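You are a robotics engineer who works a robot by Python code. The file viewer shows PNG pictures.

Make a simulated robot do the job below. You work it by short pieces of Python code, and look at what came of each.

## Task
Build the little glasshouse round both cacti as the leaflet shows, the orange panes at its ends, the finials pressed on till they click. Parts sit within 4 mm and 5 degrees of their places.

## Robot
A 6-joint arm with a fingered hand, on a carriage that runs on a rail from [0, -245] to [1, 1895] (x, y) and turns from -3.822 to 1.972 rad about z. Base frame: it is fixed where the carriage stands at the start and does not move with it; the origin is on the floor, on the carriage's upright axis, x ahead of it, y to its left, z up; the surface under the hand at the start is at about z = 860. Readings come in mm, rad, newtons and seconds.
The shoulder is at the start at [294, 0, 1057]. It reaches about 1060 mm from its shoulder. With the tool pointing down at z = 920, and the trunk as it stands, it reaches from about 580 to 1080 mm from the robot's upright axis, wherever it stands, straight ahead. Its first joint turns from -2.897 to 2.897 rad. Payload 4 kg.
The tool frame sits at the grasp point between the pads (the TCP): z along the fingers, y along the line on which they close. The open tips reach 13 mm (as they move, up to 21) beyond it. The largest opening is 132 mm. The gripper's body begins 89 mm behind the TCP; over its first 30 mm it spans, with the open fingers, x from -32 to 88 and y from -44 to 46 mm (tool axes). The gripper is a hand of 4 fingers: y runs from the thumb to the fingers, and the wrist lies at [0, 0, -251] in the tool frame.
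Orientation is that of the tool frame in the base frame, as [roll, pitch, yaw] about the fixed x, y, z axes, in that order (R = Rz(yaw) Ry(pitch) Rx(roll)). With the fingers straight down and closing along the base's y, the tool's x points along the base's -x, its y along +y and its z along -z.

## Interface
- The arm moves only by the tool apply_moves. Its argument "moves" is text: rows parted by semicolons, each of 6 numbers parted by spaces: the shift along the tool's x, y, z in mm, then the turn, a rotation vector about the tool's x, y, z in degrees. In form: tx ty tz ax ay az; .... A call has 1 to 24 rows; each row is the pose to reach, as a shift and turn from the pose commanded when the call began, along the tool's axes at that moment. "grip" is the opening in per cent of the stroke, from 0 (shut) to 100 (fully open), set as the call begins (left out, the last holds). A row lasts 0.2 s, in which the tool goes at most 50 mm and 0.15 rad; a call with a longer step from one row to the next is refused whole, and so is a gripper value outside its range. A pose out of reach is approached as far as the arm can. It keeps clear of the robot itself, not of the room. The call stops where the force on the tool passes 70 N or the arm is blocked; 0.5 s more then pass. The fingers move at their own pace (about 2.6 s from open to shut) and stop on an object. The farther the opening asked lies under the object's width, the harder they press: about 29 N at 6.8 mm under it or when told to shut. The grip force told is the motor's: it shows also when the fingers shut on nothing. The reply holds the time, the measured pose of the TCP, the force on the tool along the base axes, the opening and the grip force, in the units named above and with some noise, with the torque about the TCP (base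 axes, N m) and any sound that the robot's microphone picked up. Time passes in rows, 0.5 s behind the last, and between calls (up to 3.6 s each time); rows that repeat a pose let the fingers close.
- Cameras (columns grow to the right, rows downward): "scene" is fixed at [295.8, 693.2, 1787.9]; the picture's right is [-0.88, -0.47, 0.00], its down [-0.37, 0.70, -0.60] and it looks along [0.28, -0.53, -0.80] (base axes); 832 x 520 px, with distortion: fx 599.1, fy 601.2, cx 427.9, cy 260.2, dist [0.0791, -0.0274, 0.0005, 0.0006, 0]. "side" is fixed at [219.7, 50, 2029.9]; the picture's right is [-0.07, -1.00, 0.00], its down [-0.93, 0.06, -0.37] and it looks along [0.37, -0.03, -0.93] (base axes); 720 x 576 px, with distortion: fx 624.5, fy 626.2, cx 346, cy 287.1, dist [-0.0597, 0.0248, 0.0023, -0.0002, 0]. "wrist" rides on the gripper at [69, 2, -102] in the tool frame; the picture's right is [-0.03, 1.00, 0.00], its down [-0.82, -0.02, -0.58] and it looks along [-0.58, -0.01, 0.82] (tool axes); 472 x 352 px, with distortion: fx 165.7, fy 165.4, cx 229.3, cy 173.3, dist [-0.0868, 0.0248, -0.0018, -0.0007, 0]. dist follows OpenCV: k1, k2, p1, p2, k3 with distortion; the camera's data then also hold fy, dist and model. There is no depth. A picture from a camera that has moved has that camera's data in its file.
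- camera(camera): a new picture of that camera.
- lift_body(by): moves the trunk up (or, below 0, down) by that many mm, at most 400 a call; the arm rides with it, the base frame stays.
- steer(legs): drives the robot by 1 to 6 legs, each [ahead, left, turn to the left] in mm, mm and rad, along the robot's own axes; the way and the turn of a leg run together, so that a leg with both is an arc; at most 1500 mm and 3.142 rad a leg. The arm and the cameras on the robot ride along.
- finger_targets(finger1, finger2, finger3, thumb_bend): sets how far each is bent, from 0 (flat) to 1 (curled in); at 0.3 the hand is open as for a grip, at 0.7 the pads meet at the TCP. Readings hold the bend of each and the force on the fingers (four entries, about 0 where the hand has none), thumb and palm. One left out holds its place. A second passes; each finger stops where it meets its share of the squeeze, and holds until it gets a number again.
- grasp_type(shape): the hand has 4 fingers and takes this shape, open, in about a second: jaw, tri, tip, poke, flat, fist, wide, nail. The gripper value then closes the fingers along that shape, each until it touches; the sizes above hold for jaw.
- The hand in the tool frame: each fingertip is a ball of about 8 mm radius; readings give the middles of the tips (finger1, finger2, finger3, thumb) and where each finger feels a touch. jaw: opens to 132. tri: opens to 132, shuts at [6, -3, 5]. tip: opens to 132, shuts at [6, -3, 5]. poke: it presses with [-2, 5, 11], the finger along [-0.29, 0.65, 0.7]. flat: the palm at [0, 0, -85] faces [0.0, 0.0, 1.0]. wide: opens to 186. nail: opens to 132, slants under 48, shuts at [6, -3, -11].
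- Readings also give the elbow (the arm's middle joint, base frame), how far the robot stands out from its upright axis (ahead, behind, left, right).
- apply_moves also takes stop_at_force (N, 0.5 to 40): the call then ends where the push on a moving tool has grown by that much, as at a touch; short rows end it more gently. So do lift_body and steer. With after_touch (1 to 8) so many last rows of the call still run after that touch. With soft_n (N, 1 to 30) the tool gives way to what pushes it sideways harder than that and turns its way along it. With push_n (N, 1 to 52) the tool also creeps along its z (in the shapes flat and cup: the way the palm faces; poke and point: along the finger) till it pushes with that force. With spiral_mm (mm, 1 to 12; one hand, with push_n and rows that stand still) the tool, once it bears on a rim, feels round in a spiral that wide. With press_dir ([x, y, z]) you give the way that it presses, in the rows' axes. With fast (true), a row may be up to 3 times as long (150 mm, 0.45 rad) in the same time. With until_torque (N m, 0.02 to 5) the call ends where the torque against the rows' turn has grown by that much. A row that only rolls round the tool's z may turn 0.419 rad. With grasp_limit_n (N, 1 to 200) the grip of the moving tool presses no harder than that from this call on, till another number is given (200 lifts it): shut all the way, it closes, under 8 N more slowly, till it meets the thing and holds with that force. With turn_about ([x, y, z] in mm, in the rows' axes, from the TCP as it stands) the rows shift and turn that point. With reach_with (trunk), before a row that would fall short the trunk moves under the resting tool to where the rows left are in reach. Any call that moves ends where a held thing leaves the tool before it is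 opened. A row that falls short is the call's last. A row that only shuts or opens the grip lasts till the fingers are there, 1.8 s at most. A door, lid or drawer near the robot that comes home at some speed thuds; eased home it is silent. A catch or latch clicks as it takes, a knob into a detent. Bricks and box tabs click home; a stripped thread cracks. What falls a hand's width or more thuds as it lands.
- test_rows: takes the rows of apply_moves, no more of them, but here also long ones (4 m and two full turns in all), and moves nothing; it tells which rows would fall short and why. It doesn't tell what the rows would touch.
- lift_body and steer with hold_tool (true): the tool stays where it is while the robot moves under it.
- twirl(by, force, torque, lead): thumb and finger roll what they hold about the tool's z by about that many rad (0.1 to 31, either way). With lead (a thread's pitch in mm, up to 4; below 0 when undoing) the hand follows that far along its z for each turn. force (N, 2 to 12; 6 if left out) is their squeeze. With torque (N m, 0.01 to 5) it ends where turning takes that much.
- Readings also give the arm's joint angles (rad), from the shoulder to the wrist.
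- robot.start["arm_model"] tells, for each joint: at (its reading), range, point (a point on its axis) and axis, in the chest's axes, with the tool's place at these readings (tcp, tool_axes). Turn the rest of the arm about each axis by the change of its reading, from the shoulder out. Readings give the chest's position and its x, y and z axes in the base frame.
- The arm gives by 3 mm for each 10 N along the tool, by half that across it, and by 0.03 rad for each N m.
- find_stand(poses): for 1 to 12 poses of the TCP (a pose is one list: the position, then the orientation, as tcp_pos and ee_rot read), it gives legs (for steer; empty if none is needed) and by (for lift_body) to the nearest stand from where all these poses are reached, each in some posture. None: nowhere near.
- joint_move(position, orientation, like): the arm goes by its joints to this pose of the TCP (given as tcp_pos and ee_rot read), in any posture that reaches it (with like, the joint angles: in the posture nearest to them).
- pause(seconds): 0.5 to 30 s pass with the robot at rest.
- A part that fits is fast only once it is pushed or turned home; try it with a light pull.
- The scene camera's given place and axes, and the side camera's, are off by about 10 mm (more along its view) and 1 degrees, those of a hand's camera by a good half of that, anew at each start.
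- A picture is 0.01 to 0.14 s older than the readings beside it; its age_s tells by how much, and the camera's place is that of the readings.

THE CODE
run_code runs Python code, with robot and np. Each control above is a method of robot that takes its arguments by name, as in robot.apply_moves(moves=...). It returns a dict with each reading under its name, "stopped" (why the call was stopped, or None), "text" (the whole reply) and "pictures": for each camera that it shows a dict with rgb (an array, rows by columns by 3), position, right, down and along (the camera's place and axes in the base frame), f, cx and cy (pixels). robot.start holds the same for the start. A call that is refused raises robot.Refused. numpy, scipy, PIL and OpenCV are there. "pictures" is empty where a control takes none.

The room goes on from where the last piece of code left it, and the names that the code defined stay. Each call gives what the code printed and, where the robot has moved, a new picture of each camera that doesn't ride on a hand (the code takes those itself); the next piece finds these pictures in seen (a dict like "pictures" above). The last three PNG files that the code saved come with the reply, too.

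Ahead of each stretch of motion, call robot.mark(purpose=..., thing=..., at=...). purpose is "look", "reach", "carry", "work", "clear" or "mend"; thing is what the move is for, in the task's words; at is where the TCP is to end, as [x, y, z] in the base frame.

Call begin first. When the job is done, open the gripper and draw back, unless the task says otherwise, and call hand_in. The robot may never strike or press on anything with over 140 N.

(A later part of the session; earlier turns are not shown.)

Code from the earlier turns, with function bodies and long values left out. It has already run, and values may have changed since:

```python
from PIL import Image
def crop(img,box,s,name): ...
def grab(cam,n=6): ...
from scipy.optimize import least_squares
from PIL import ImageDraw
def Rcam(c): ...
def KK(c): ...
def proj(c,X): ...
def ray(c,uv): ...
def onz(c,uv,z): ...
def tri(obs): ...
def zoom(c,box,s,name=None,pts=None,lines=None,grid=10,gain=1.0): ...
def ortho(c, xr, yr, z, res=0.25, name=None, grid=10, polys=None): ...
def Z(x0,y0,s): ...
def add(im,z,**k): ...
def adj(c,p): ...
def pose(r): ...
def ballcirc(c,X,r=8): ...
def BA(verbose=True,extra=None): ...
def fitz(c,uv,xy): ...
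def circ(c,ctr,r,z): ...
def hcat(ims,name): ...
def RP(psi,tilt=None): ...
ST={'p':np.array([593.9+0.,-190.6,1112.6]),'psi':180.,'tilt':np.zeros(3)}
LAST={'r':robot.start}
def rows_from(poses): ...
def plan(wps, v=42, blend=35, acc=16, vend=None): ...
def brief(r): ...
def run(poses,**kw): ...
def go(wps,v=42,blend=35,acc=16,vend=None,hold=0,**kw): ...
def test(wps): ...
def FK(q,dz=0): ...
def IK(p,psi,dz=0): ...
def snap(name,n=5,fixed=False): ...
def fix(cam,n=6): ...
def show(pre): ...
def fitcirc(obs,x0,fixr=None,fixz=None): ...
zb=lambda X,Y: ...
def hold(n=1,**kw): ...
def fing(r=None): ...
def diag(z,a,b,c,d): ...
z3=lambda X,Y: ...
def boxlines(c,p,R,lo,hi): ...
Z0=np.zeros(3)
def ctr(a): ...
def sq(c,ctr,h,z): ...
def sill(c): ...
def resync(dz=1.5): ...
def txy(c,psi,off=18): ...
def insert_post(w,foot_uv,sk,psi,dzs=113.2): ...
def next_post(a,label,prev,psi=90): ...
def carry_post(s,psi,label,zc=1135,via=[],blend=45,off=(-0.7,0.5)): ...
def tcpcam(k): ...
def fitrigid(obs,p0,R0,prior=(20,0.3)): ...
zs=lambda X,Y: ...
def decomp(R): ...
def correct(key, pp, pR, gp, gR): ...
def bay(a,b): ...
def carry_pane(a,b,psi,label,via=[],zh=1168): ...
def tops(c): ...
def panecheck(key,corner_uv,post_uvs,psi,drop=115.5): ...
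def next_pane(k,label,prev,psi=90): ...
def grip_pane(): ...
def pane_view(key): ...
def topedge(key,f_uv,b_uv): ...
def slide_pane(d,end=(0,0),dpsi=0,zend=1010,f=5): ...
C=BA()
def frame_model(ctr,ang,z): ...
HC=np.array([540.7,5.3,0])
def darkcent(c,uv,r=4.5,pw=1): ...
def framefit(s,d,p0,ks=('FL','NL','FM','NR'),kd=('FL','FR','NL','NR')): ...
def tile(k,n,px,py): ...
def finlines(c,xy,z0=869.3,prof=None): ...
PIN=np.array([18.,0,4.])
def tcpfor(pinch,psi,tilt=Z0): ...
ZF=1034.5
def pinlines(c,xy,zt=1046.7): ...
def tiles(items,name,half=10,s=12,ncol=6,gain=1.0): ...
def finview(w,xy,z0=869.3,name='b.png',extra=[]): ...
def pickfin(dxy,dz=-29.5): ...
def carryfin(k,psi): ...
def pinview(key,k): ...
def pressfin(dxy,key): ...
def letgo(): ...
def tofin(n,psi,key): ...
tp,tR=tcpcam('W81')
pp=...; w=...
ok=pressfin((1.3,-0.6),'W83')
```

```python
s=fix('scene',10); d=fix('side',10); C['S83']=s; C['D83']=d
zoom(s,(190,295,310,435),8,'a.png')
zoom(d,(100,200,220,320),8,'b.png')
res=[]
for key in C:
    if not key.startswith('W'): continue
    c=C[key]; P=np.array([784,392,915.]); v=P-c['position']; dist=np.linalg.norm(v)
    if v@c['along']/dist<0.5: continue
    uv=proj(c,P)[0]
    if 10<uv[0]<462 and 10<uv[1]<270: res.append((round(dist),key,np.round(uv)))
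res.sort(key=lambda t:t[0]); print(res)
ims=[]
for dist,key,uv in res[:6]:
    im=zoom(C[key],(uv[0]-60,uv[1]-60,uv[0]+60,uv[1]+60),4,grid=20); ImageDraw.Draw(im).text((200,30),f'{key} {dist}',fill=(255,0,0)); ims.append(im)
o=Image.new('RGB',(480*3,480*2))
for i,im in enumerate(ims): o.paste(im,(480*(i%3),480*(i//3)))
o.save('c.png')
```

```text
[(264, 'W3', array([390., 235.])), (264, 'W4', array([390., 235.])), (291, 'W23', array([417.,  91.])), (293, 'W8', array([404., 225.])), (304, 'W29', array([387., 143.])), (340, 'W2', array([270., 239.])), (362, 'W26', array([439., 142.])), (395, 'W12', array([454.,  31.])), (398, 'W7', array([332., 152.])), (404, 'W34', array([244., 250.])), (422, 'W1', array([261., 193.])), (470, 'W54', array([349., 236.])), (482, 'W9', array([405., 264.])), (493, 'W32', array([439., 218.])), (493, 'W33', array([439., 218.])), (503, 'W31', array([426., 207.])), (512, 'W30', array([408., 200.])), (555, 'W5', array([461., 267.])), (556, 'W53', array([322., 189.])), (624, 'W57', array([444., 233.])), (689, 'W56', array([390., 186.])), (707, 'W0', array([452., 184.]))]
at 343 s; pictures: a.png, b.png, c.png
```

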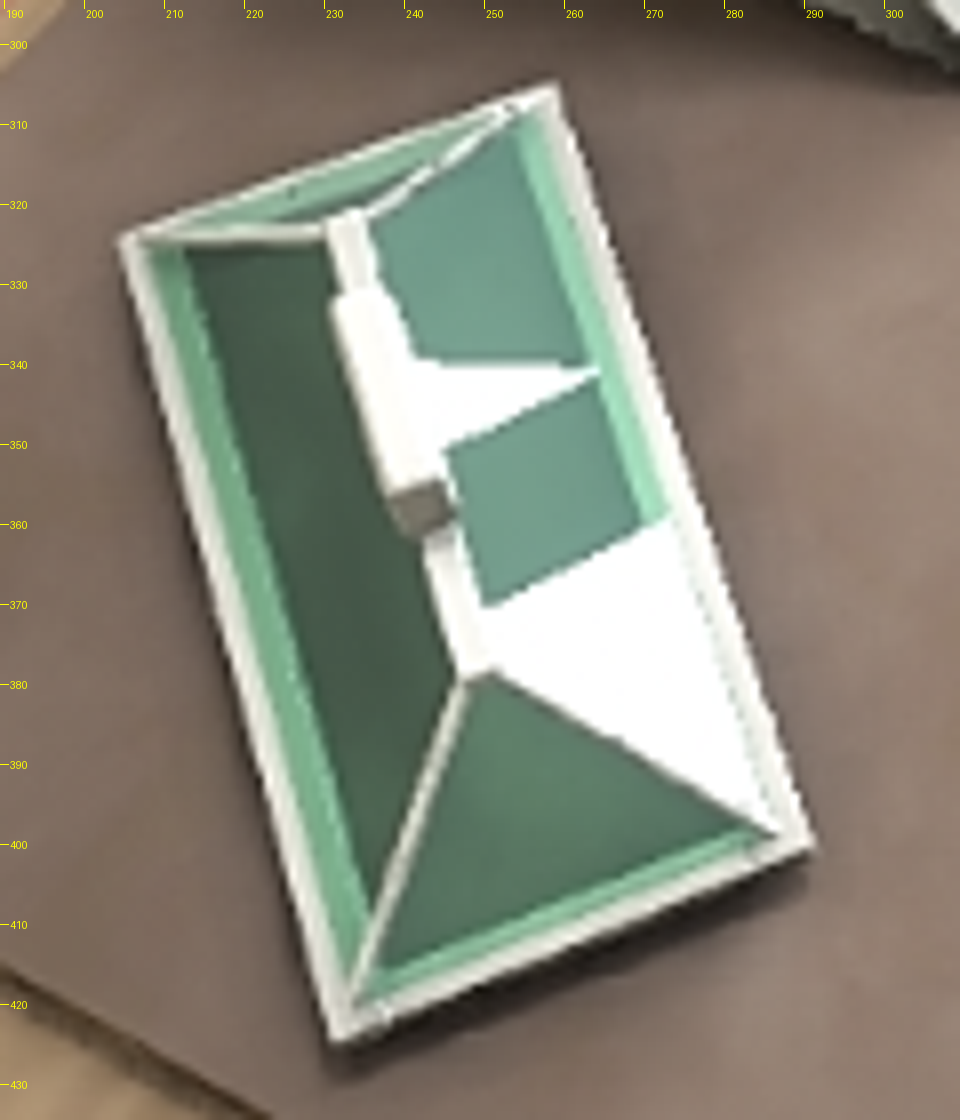

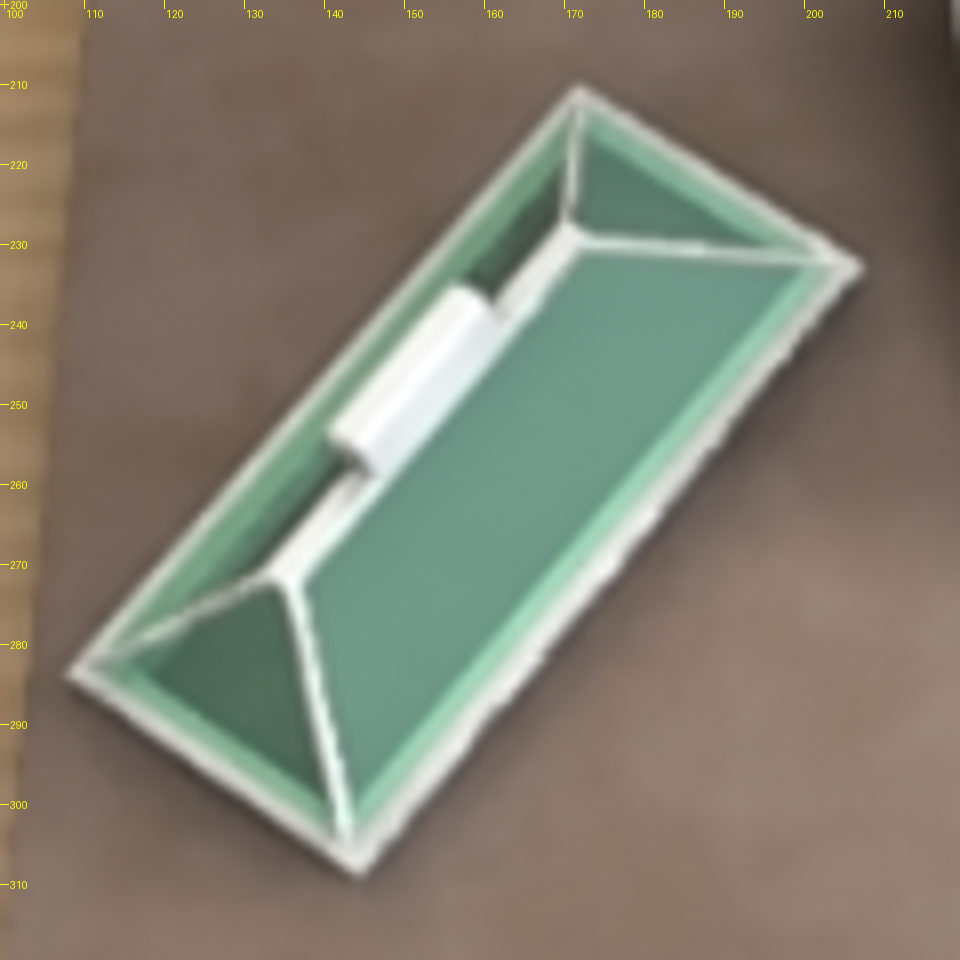

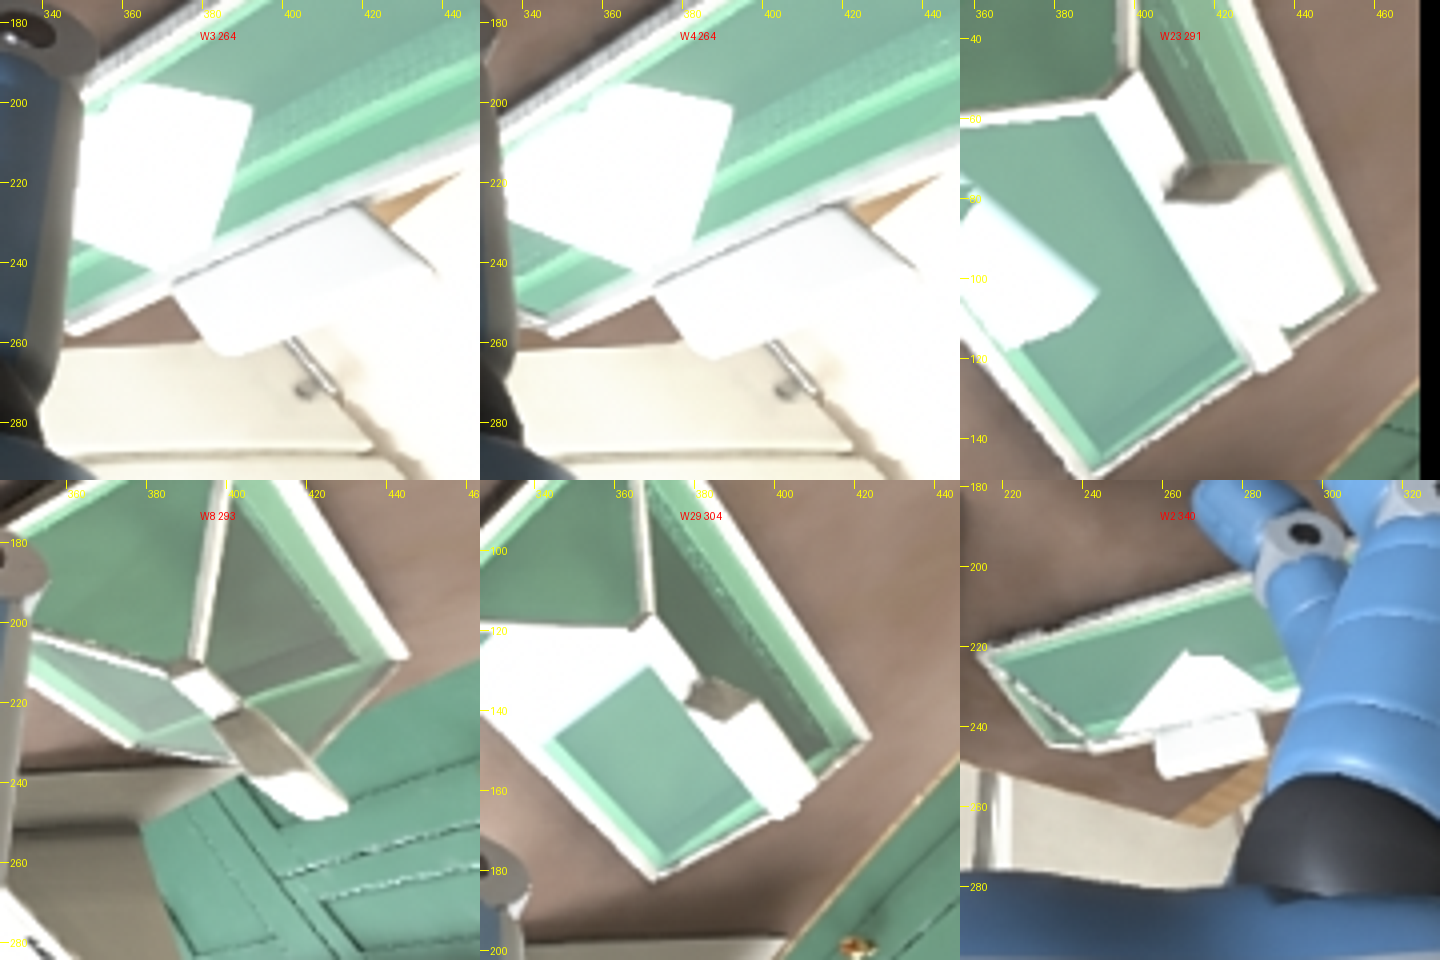

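```python
zs=Z(190,295,8); zd=Z(100,200,8); z23=Z(357,31,4); z29=Z(327,83,4)
names=['cx','cy','ang','a','b','zr','rl','rw','zg','hl','hw','zh']
x0=np.array([784,392,-37.6,100,48,877,55,4,915,24,6,932.])
def rpt(q,kind,su,sv):
    cx,cy,ang,a,b,zr,rl,rw,zg,hl,hw,zh=q
    u,v,z={'rim':(a,b,zr),'ridge':(rl,rw,zg),'ht':(hl,hw,zh),'hb':(hl,hw,zg)}[kind]
    t=np.radians(ang); return np.array([cx+su*u*np.cos(t)-sv*v*np.sin(t),cy+su*u*np.sin(t)+sv*v*np.cos(t),z])
ob=[(s,'rim',1,-1,zs(556,84)),(s,'rim',1,1,zs(117,237)),(s,'rim',-1,1,zs(333,1040)),(s,'rim',-1,-1,zs(816,844)),
(s,'ht',-1,1,zs(386,492)),(s,'ht',-1,-1,zs(441,477)),(s,'ht',1,1,zs(330,298)),(s,'ht',1,-1,zs(385,285)),(s,'hb',-1,1,zs(404,540)),(s,'hb',-1,-1,zs(456,524)),
(s,'ridge',1,1,zs(325,218)),(s,'ridge',1,-1,zs(362,208)),(s,'ridge',-1,1,zs(463,680)),(s,'ridge',-1,-1,zs(497,668)),
(d,'rim',1,1,zd(580,84)),(d,'rim',1,-1,zd(863,265)),(d,'rim',-1,-1,zd(358,874)),(d,'rim',-1,1,zd(66,673)),(d,'ht',1,1,zd(457,283)),(d,'ht',-1,1,zd(326,434)),(d,'hb',-1,-1,zd(374,478)),
(d,'ridge',1,0,zd(573,233)),(d,'ridge',-1,0,zd(284,574))]
f=lambda q:np.concatenate([proj(c,rpt(q,k,a,b))[0]-uv for c,k,a,b,uv in ob])
sol=least_squares(f,x0); RQ=sol.x; print(dict(zip(names,np.round(RQ,1)))); print(np.round(sol.fun.reshape(-1,2),1).tolist())
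def roof_model(q):
    L=[]
    for k in ('rim','ridge','ht','hb'):
        P=[rpt(q,k,a,b) for a,b in [(-1,-1),(1,-1),(1,1),(-1,1),(-1,-1)]]
        L.append(np.concatenate([np.linspace(P[i],P[i+1],12) for i in range(4)]))
    for a,b in [(-1,-1),(1,-1),(1,1),(-1,1)]: L.append(np.linspace(rpt(q,'ht',a,b),rpt(q,'hb',a,b),3))
    return L
ims=[]
for key in ['W3','W23','W8','W29','W2','W7']:
    uv=np.round(proj(C[key],np.array([784,392,900.]))[0])
    ims.append(zoom(C[key],(uv[0]-80,uv[1]-80,uv[0]+80,uv[1]+80),3,grid=20,lines=[proj(C[key],P) for P in roof_model(RQ)],gain=0.8))
o=Image.new('RGB',(480*3,480*2))
for i,im in enumerate(ims): o.paste(im,(480*(i%3),480*(i//3)))
o.save('c.png')
```

```text
{'cx': np.float64(782.7), 'cy': np.float64(391.9), 'ang': np.float64(-37.6), 'a': np.float64(99.6), 'b': np.float64(47.7), 'zr': np.float64(879.5), 'rl': np.float64(57.0), 'rw': np.float64(3.5), 'zg': np.float64(918.1), 'hl': np.float64(24.0), 'hw': np.float64(4.9), 'zh': np.float64(936.8)}
[[0.2, -0.2], [0.3, 0.1], [-0.2, 0.4], [-0.2, 0.1], [0.3, 0.4], [-0.2, -0.1], [0.2, 0.5], [-0.5, -0.1], [1.0, 0.2], [0.7, -0.2], [-0.0, 0.4], [-0.4, 0.2], [-0.4, -0.4], [-0.2, -0.6], [-0.2, 0.0], [0.0, -0.0], [-0.2, -0.2], [0.2, -0.1], [-0.2, -0.2], [0.1, -0.5], [0.7, 0.6], [0.4, -0.8], [-1.0, 0.3]]
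at 343 s; pictures: c.png
```

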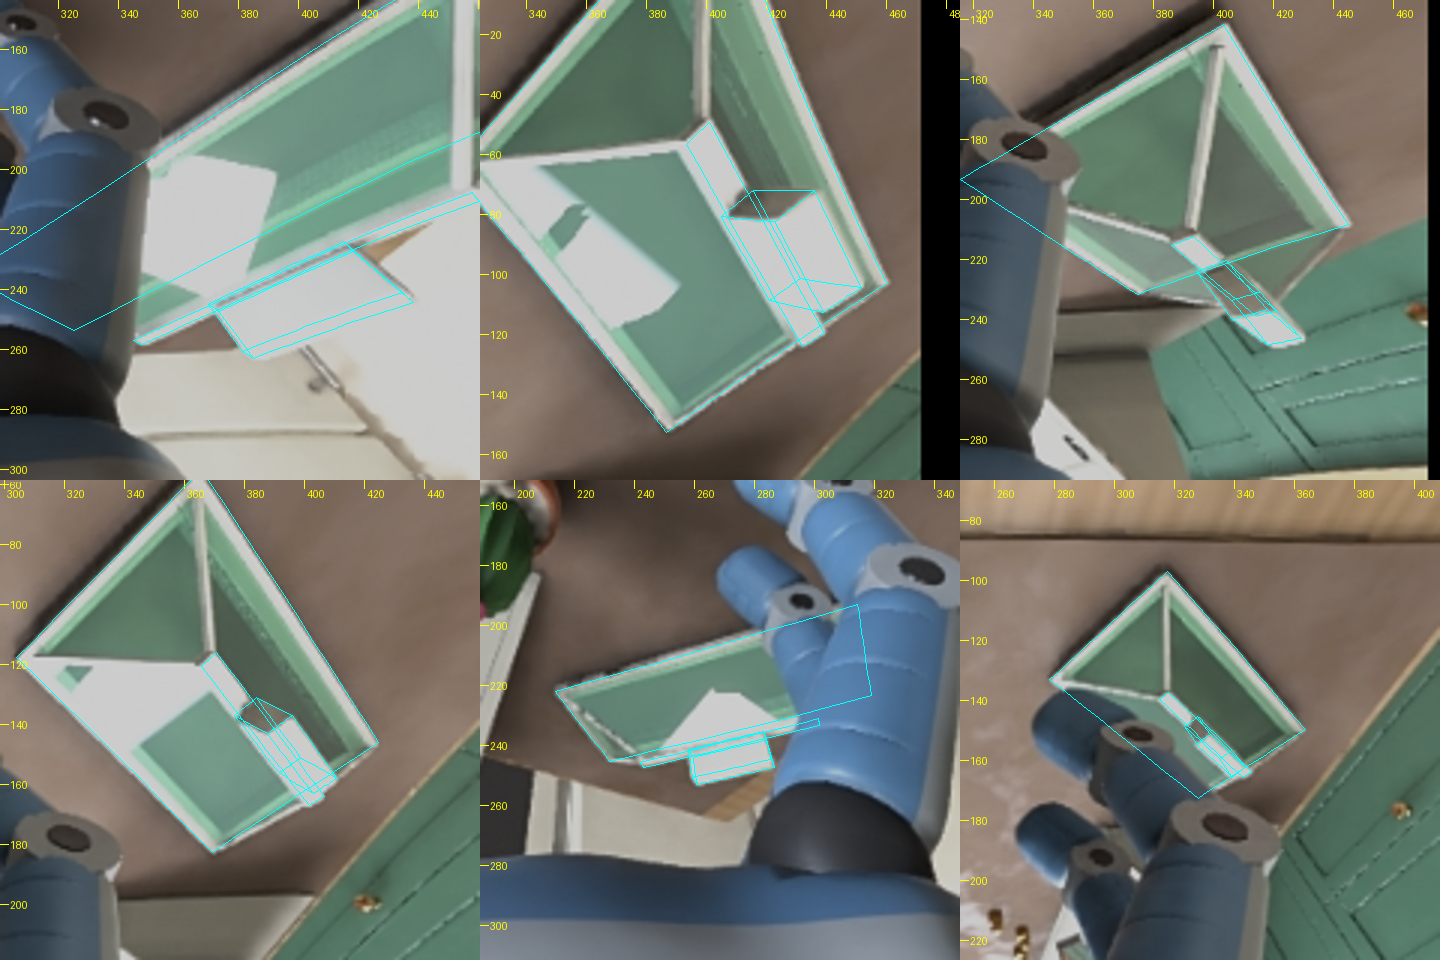

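```python
OFF=np.array([1.4,-0.9,-1.0])
pr=np.array([RQ[0],RQ[1],932.])-OFF; PR=RQ[2]+180
if letgo():
    x,y,z=ST['p']
    robot.mark(purpose='reach',thing='roof',at=list(np.round(pr,1)))
    go([((x,y,1108),15,Z0),((715,235,1108),105,Z0),(pr+[0,0,125],PR,Z0)],blend=[20,60],vend=12)
    LAST['r']=robot.grasp_type(shape='jaw'); brief(LAST['r'])
    go([(pr+[0,0,32],PR,Z0)],v=14,acc=8,vend=6,grip=22)
    fing()
w=snap('W84'); tp,tR=tcpcam('W84'); print(tp,tp-ST['p'])
L=[proj(w,P) for P in roof_model(RQ)]
zoom(w,(0,0,472,352),2.5,'a.png',lines=L,grid=50)
hcat([zoom(w,(185,100,265,220),8),zoom(w,(185,100,265,220),8,lines=L)],'b.png')
```

```text
t 344.5 tcp [ 578.5 -109.6 1057.2] err [ 0.3 -0.5  2.3] rot [-0.05  0.05  0.01] F [0.3, 1.1, 1.3] T [0.02, -0.01, 0.0] gap 7.8 gf 21.1 stop stopped in row 4: the force on the tool changed by as much as was asked; the commanded pose now lies on the row's line, as far along as the tool got
    touch: [[16.9, 7.1, 4.6], -, -, [18.3, -7.2, 4.1]]
    joints allow a turn about the tool's z of: [2.094, -3.84]
    stopped in row 4: the force on the tool changed by as much as was asked; the commanded pose now lies on the row's line, as far along as the tool got
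t 346.0 tcp [ 578.5 -109.6 1056.9] err [ 0.3 -0.5 -1.1] rot [-0.06  0.1   0.01] F [-0.3, -0.2, -0.2] T [0.0, 0.01, 0.01] gap 31.7 gf 0.0 stop None
    mean force: [0.13, 0.09, 0.83]
    joints allow a turn about the tool's z of: [2.094, -3.84]
tip [0.61, 0.61, 0.61, 0.6] [0.0, 0.0, 0.1, 0.1, 0.0, 0.1] [[18.9, 23.2, 5.1], [-17.7, 22.4, 5.4], [-17.7, -24.0, 5.4], [18.3, -24.0, 4.9]]
t 350.6 tcp [ 782.5  390.8 1056.2] err [ 1.2 -2.  -1.8] rot [-0.06 -0.02 -0.05] F [-0.4, -0.3, 0.3] T [0.01, 0.0, -0.01] gap 30.6 gf 0.1 stop None
    joints allow a turn about the tool's z of: [3.142, -2.793]
t 351.5 tcp [ 782.5  390.8 1056.1] err [ 1.2 -2.  -1.9] rot [-0.06 -0.02 -0.16] F [0.3, 1.1, 0.7] T [-0.02, -0.02, 0.01] gap 124.3 gf 0.0 stop None
t 353.9 tcp [782.6 391.6 964.5] err [ 1.3 -1.2 -0.5] rot [-0.01 -0.07 -0.16] F [0.5, 0.1, -0.7] T [-0.01, 0.03, -0.02] gap 30.1 gf 0.1 stop None
    joints allow a turn about the tool's z of: [3.142, -2.793]
jaw [0.67, 0.66, 0.67, 0.59] [0.0, 0.1, 0.0, 0.1, 0.1, 0.0] [[17.6, 15.7, 3.3], [-17.9, 15.7, 2.4], [-18.3, -15.0, 3.1], [18.2, -22.9, 3.9]]
[783.05259167 391.38248891 963.91331653] [ 1.77218596 -1.41033046 -1.08668347]
at 354 s; pictures: scene, side, a.png, b.png
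```

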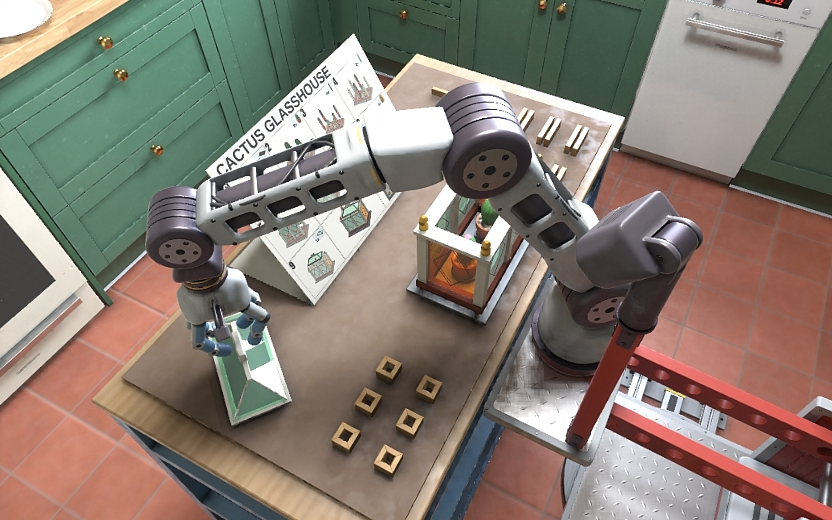

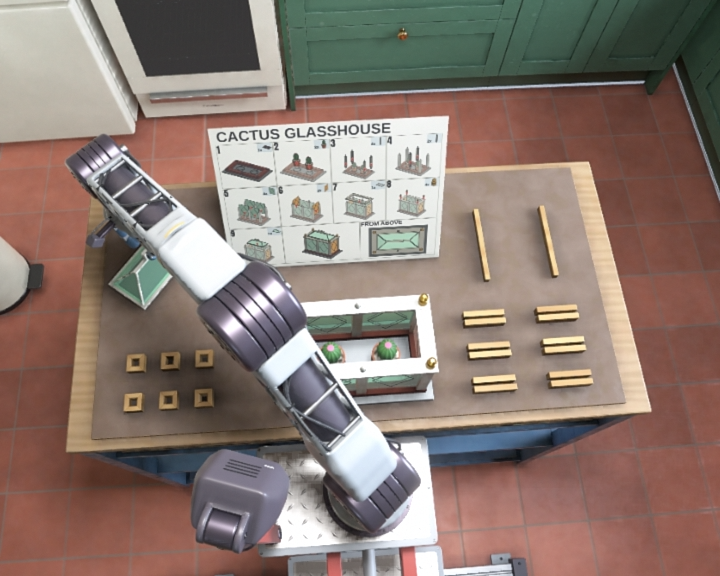

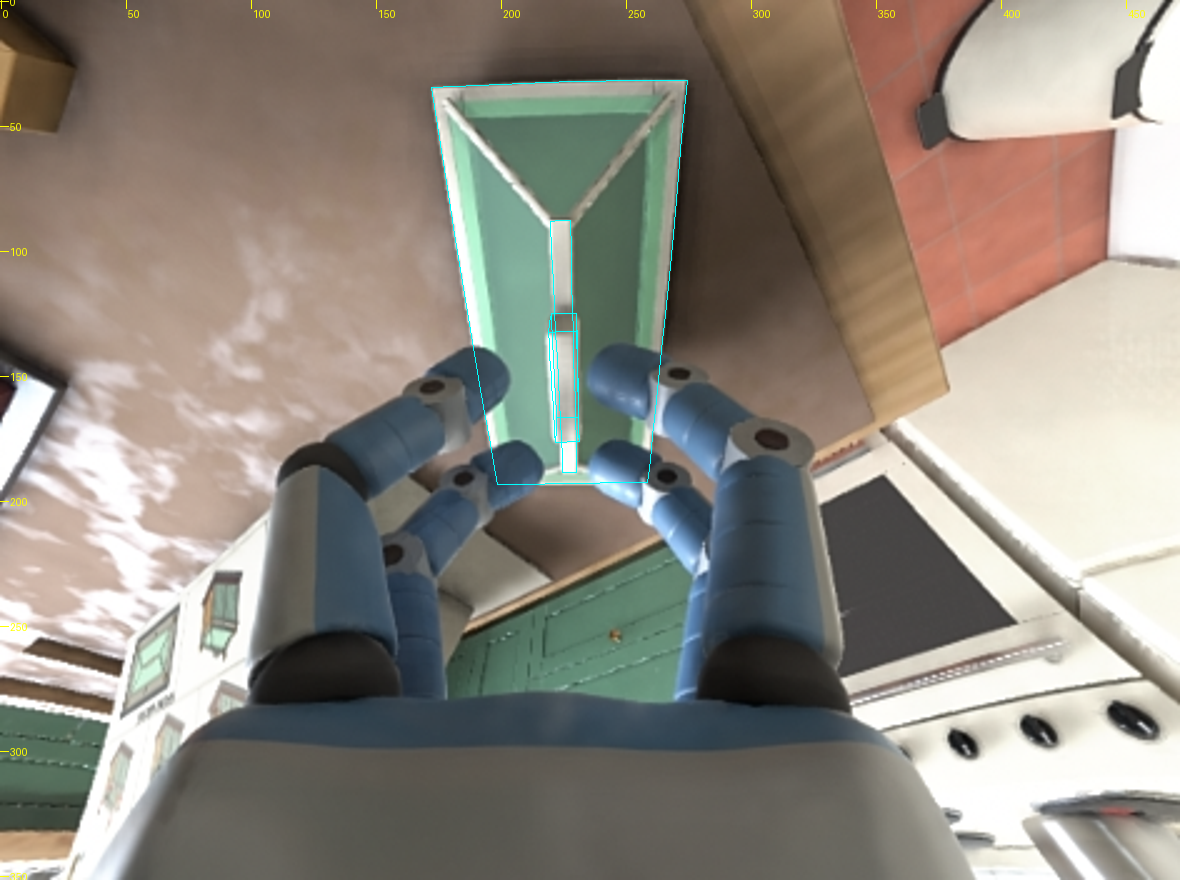

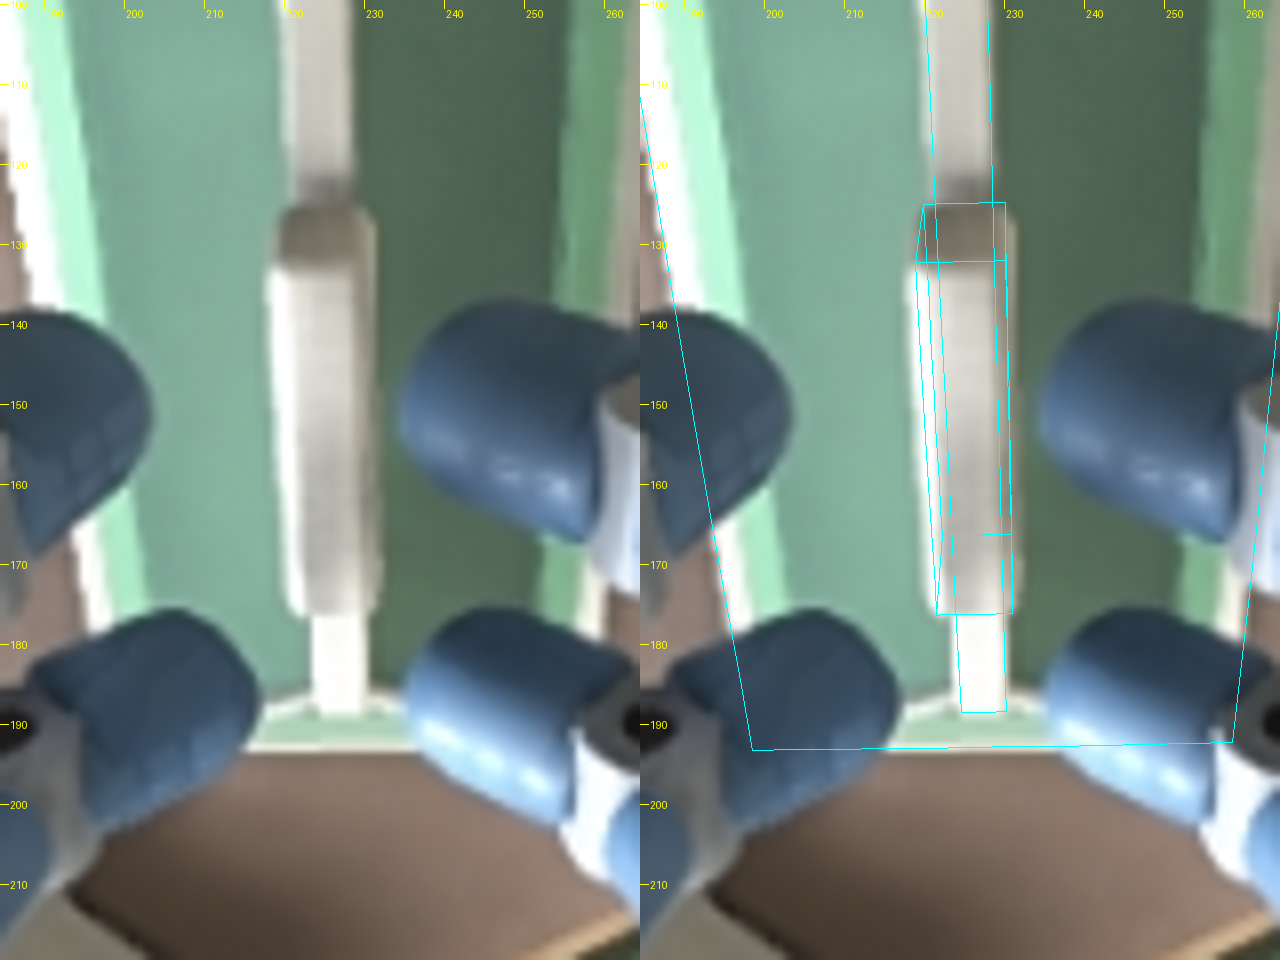

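```python
p=ST['p']+[-0.2,0.3,-32.3]
r=run([(ST['p']+(p-ST['p'])*t,PR,Z0) for t in (0.08,0.22,0.42,0.62,0.8,0.93,1.0)],grip=26)
fing()
w=snap('W85'); tp,tR=tcpcam('W85'); print(tp,tp-ST['p'])
L=[proj(w,P) for P in roof_model(RQ)]
hcat([zoom(w,(185,110,265,220),8),zoom(w,(185,110,265,220),8,lines=L)],'b.png')
```

```text
t 355.7 tcp [782.7 391.5 930.8] err [ 1.6 -1.6 -1.9] rot [-0.06 -0.02 -0.16] F [1.2, 0.1, -0.5] T [-0.01, -0.01, 0.01] gap 33.7 gf 0.0 stop None
    joints allow a turn about the tool's z of: [3.142, -2.793]
jaw [0.6, 0.6, 0.6, 0.6] [0.0, 0.0, 0.0, 0.2, 0.1, 0.0] [[18.1, 25.0, 5.0], [-18.4, 24.9, 4.9], [-17.6, -24.5, 5.1], [18.4, -25.1, 5.4]]
[782.38940919 392.59411507 931.68431111] [ 1.30900348 -0.4987043  -1.01568889]
at 356 s; pictures: scene, side, b.png
```

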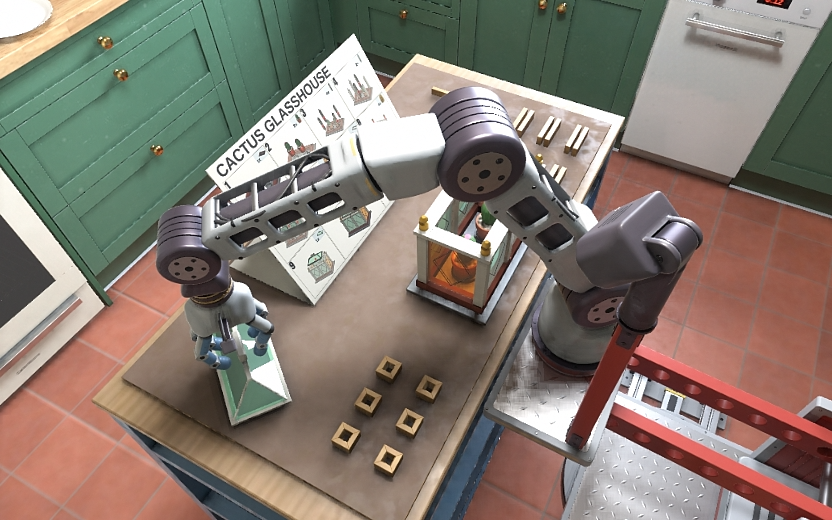

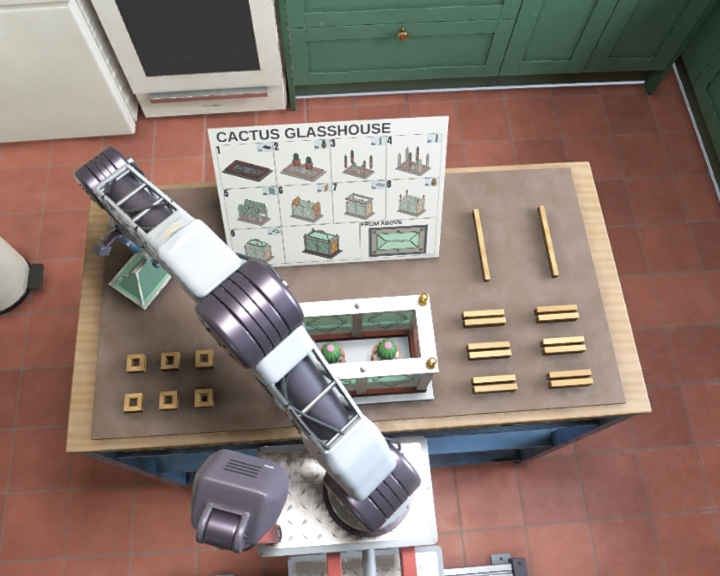

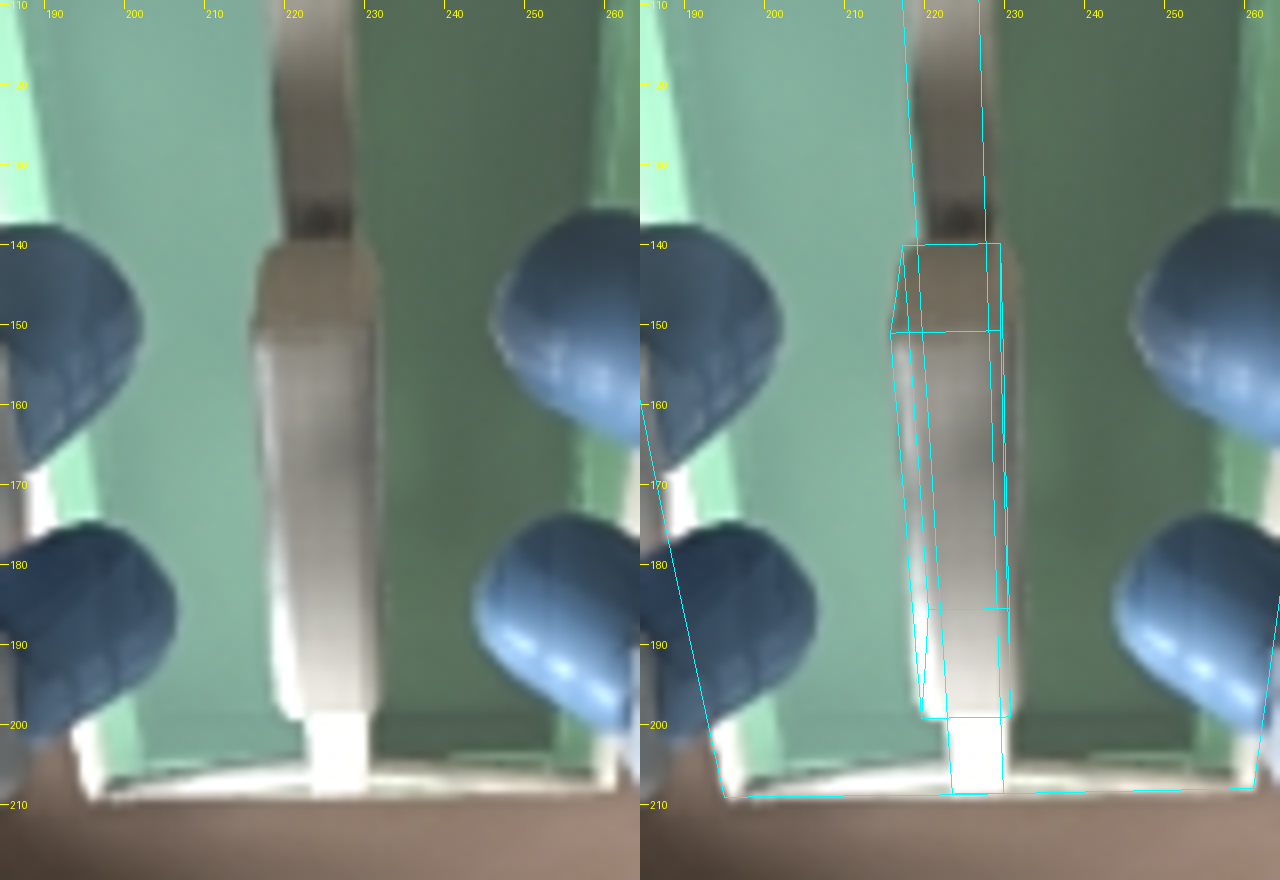

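```python
print(LAST['r']['elbow'])
r=hold(6,grip=0,grasp_limit_n=18); fing()
w=snap('W86'); tp,tR=tcpcam('W86'); print(tp)
L=[proj(w,P) for P in roof_model(RQ)]
zoom(w,(130,0,320,230),4,'a.png',lines=L)
ff=r['finger forces']
if min(ff[0],ff[1],ff[2],ff[4])>8:
    robot.mark(purpose='carry',thing='roof',at=[540.7,5.3,1090])
    p=ST['p'].copy(); g=np.array([540.7,5.3,1122])-OFF
    run([(p+[0,0,dz],PR,Z0) for dz in (4,11,21,34)])
    fing()
    w=snap('W87'); zoom(w,(130,0,320,230),4,'b.png')
```

```text
[502.7, 159.2, 1281.2]
t 357.9 tcp [782.8 391.6 930.5] err [ 1.7 -1.5 -2.2] rot [ 0.01  0.07 -0.16] F [-1.4, -0.4, -0.2] T [0.06, 0.02, 0.0] gap 7.0 gf 18.2 stop None
    mean force: [-0.12, 0.07, 0.13]
    touch: [[18.4, 5.5, 4.9], [-18.4, 5.7, 4.9], [-19.3, -5.8, 3.3], [17.9, -6.1, 4.5]]
    joints allow a turn about the tool's z of: [3.142, -2.793]
jaw [0.68, 0.69, 0.69, 0.68] [15.9, 16.2, 15.3, 0.0, 17.0, 0.0] [[17.9, 10.8, 4.8], [-18.1, 11.2, 5.3], [-18.3, -11.0, 3.8], [18.9, -9.9, 4.8]]
[782.37854125 392.69952413 931.43292469]
t 359.1 tcp [782.7 392.6 964.7] err [ 1.6 -0.5 -2. ] rot [-0.01 -0.07 -0.16] F [0.2, -0.3, -1.6] T [0.02, 0.0, -0.02] gap 7.0 gf 17.7 stop None
    touch: [[18.4, 5.9, 5.0], [-18.2, 6.2, 5.2], [-18.9, -6.4, 3.9], [18.1, -6.5, 5.0]]
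    joints allow a turn about the tool's z of: [3.142, -2.793]
jaw [0.68, 0.69, 0.69, 0.68] [16.0, 16.2, 15.3, 0.0, 16.8, 0.0] [[17.9, 10.8, 4.8], [-18.1, 11.2, 5.3], [-18.3, -11.0, 3.8], [18.9, -9.9, 4.8]]
at 359 s; pictures: scene, side, a.png, b.png
```

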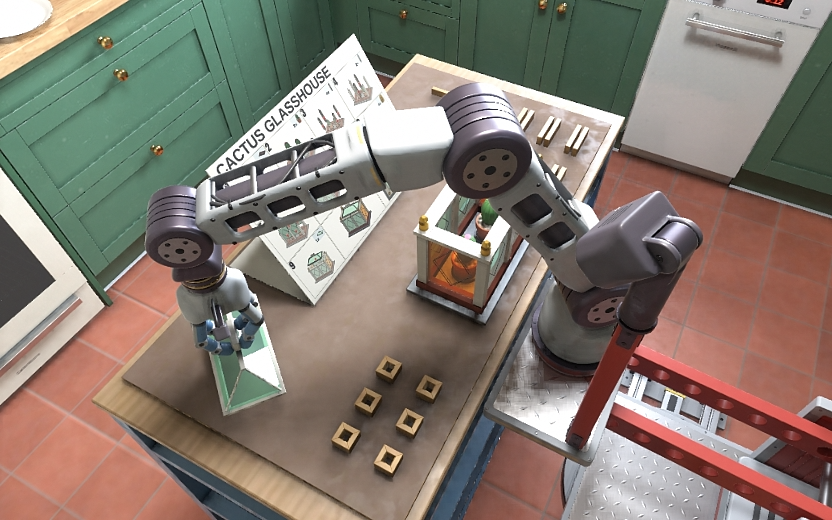

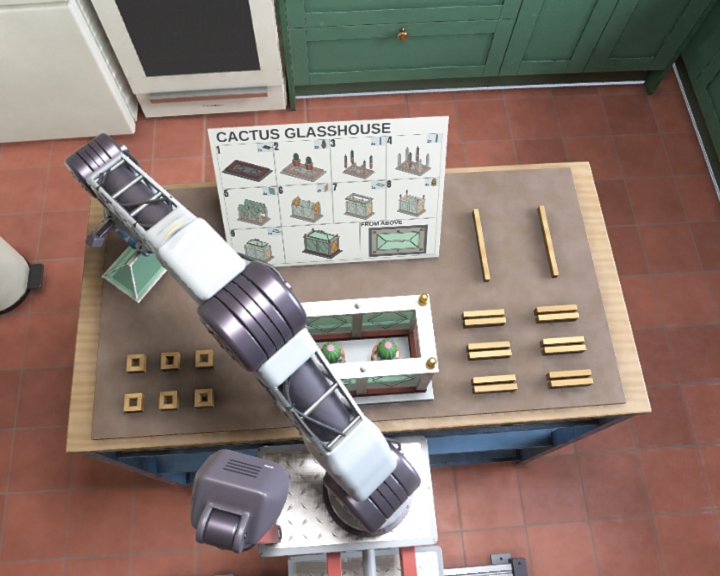

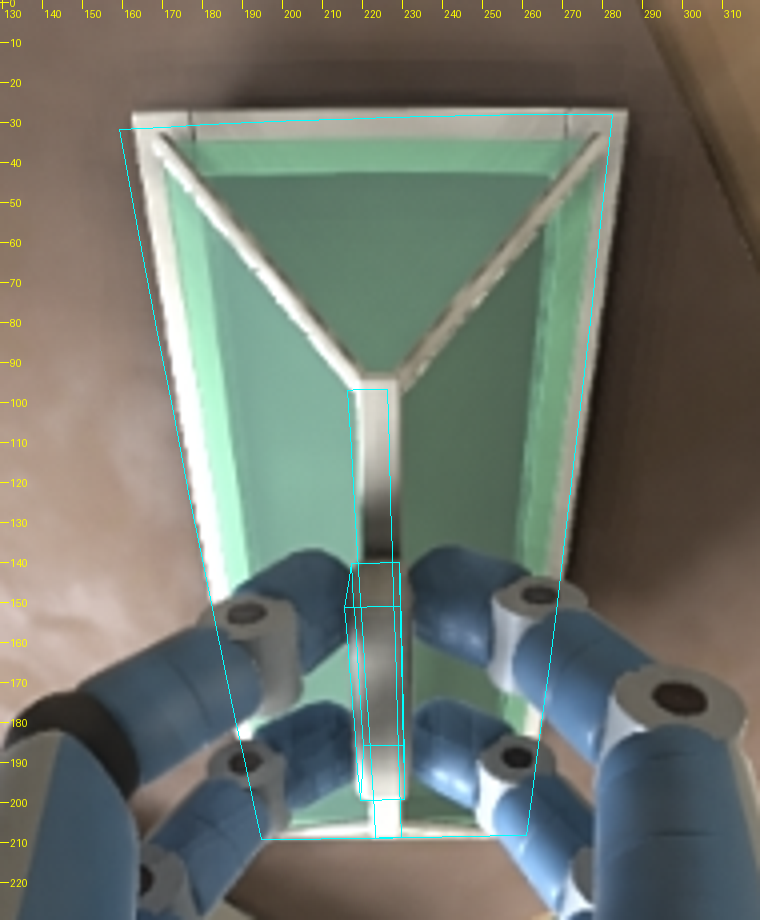

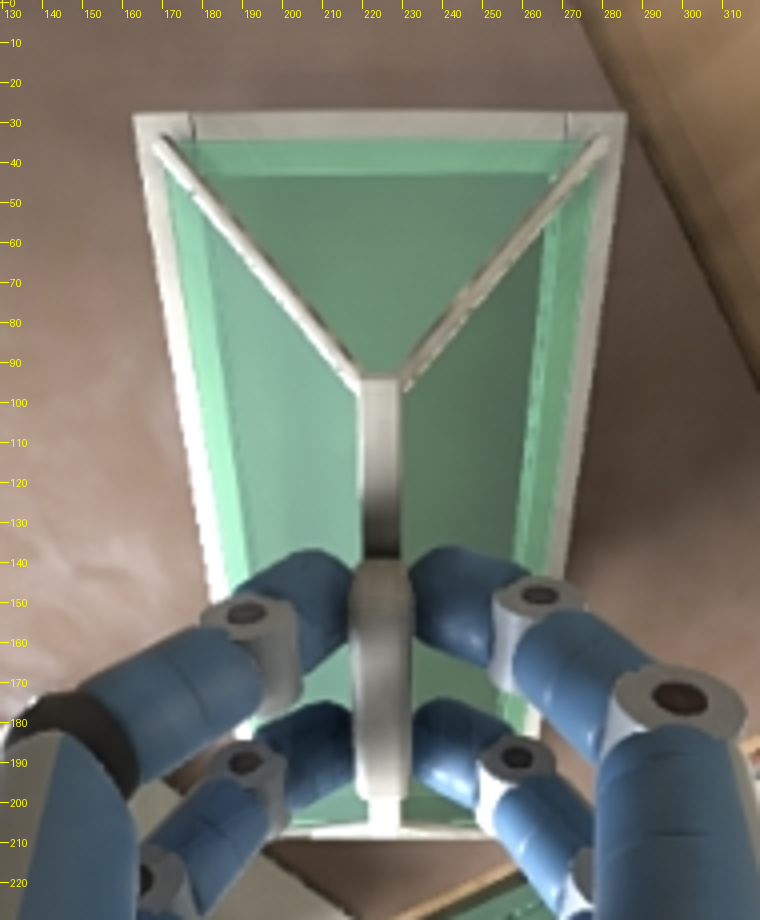

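```python
p=ST['p'].copy(); g=np.array([540.2,5.0,1129])-OFF
go([((p[0]-25,p[1]-5,1150),136,Z0),((g[0]+22,g[1]+45,1150),92,Z0),(g,90.8,Z0)],v=38,blend=[60,25],acc=14,vend=6)
fing()
w=snap('W88'); s=fix('scene',8); d=fix('side',8); C['S88']=s; C['D88']=d
tp,tR=tcpcam('W88'); print(tp,tp-ST['p'])
def roofq(ctr,zrim,ang=90):
    q=RQ.copy(); q[:2]=ctr[:2]; q[2]=ang; dz=zrim-RQ[5]; q[5]+=dz; q[8]+=dz; q[11]+=dz; return q
q=roofq((540.7,5.3),tp[2]-52)
FM=frame_model(HC,90,ZF)
zoom(w,(110,0,340,240),4,'a.png',lines=[proj(w,P) for P in roof_model(q)+FM])
zoom(s,(400,120,560,270),6,'b.png',lines=[proj(s,P) for P in roof_model(q)[:1]])
zoom(d,(270,280,450,400),6,'c.png',lines=[proj(d,P) for P in roof_model(q)[:1]])
```

```text
t 363.8 tcp [ 539.3    5.8 1128.5] err [ 0.5 -0.1 -1.5] rot [-0.06 -0.09  0.24] F [0.4, -0.2, -1.6] T [0.03, 0.03, 0.03] gap 7.0 gf 18.5 stop None
    touch: [[18.2, 7.1, 5.5], [-18.0, 5.6, 4.6], [-18.9, -5.4, 3.8], [17.3, -5.0, 4.7]]
    joints allow a turn about the tool's z of: [2.967, -2.967]
jaw [0.68, 0.69, 0.69, 0.68] [16.0, 16.2, 15.7, 0.1, 16.6, 0.0] [[17.9, 10.8, 4.8], [-18.1, 11.2, 5.3], [-18.3, -11.0, 3.8], [18.9, -9.9, 4.8]]
[ 539.8449202     5.17958606 1128.95858795] [ 1.0449202  -0.72041394 -1.04141205]
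at 364 s; pictures: scene, side, a.png, b.png, c.png
```

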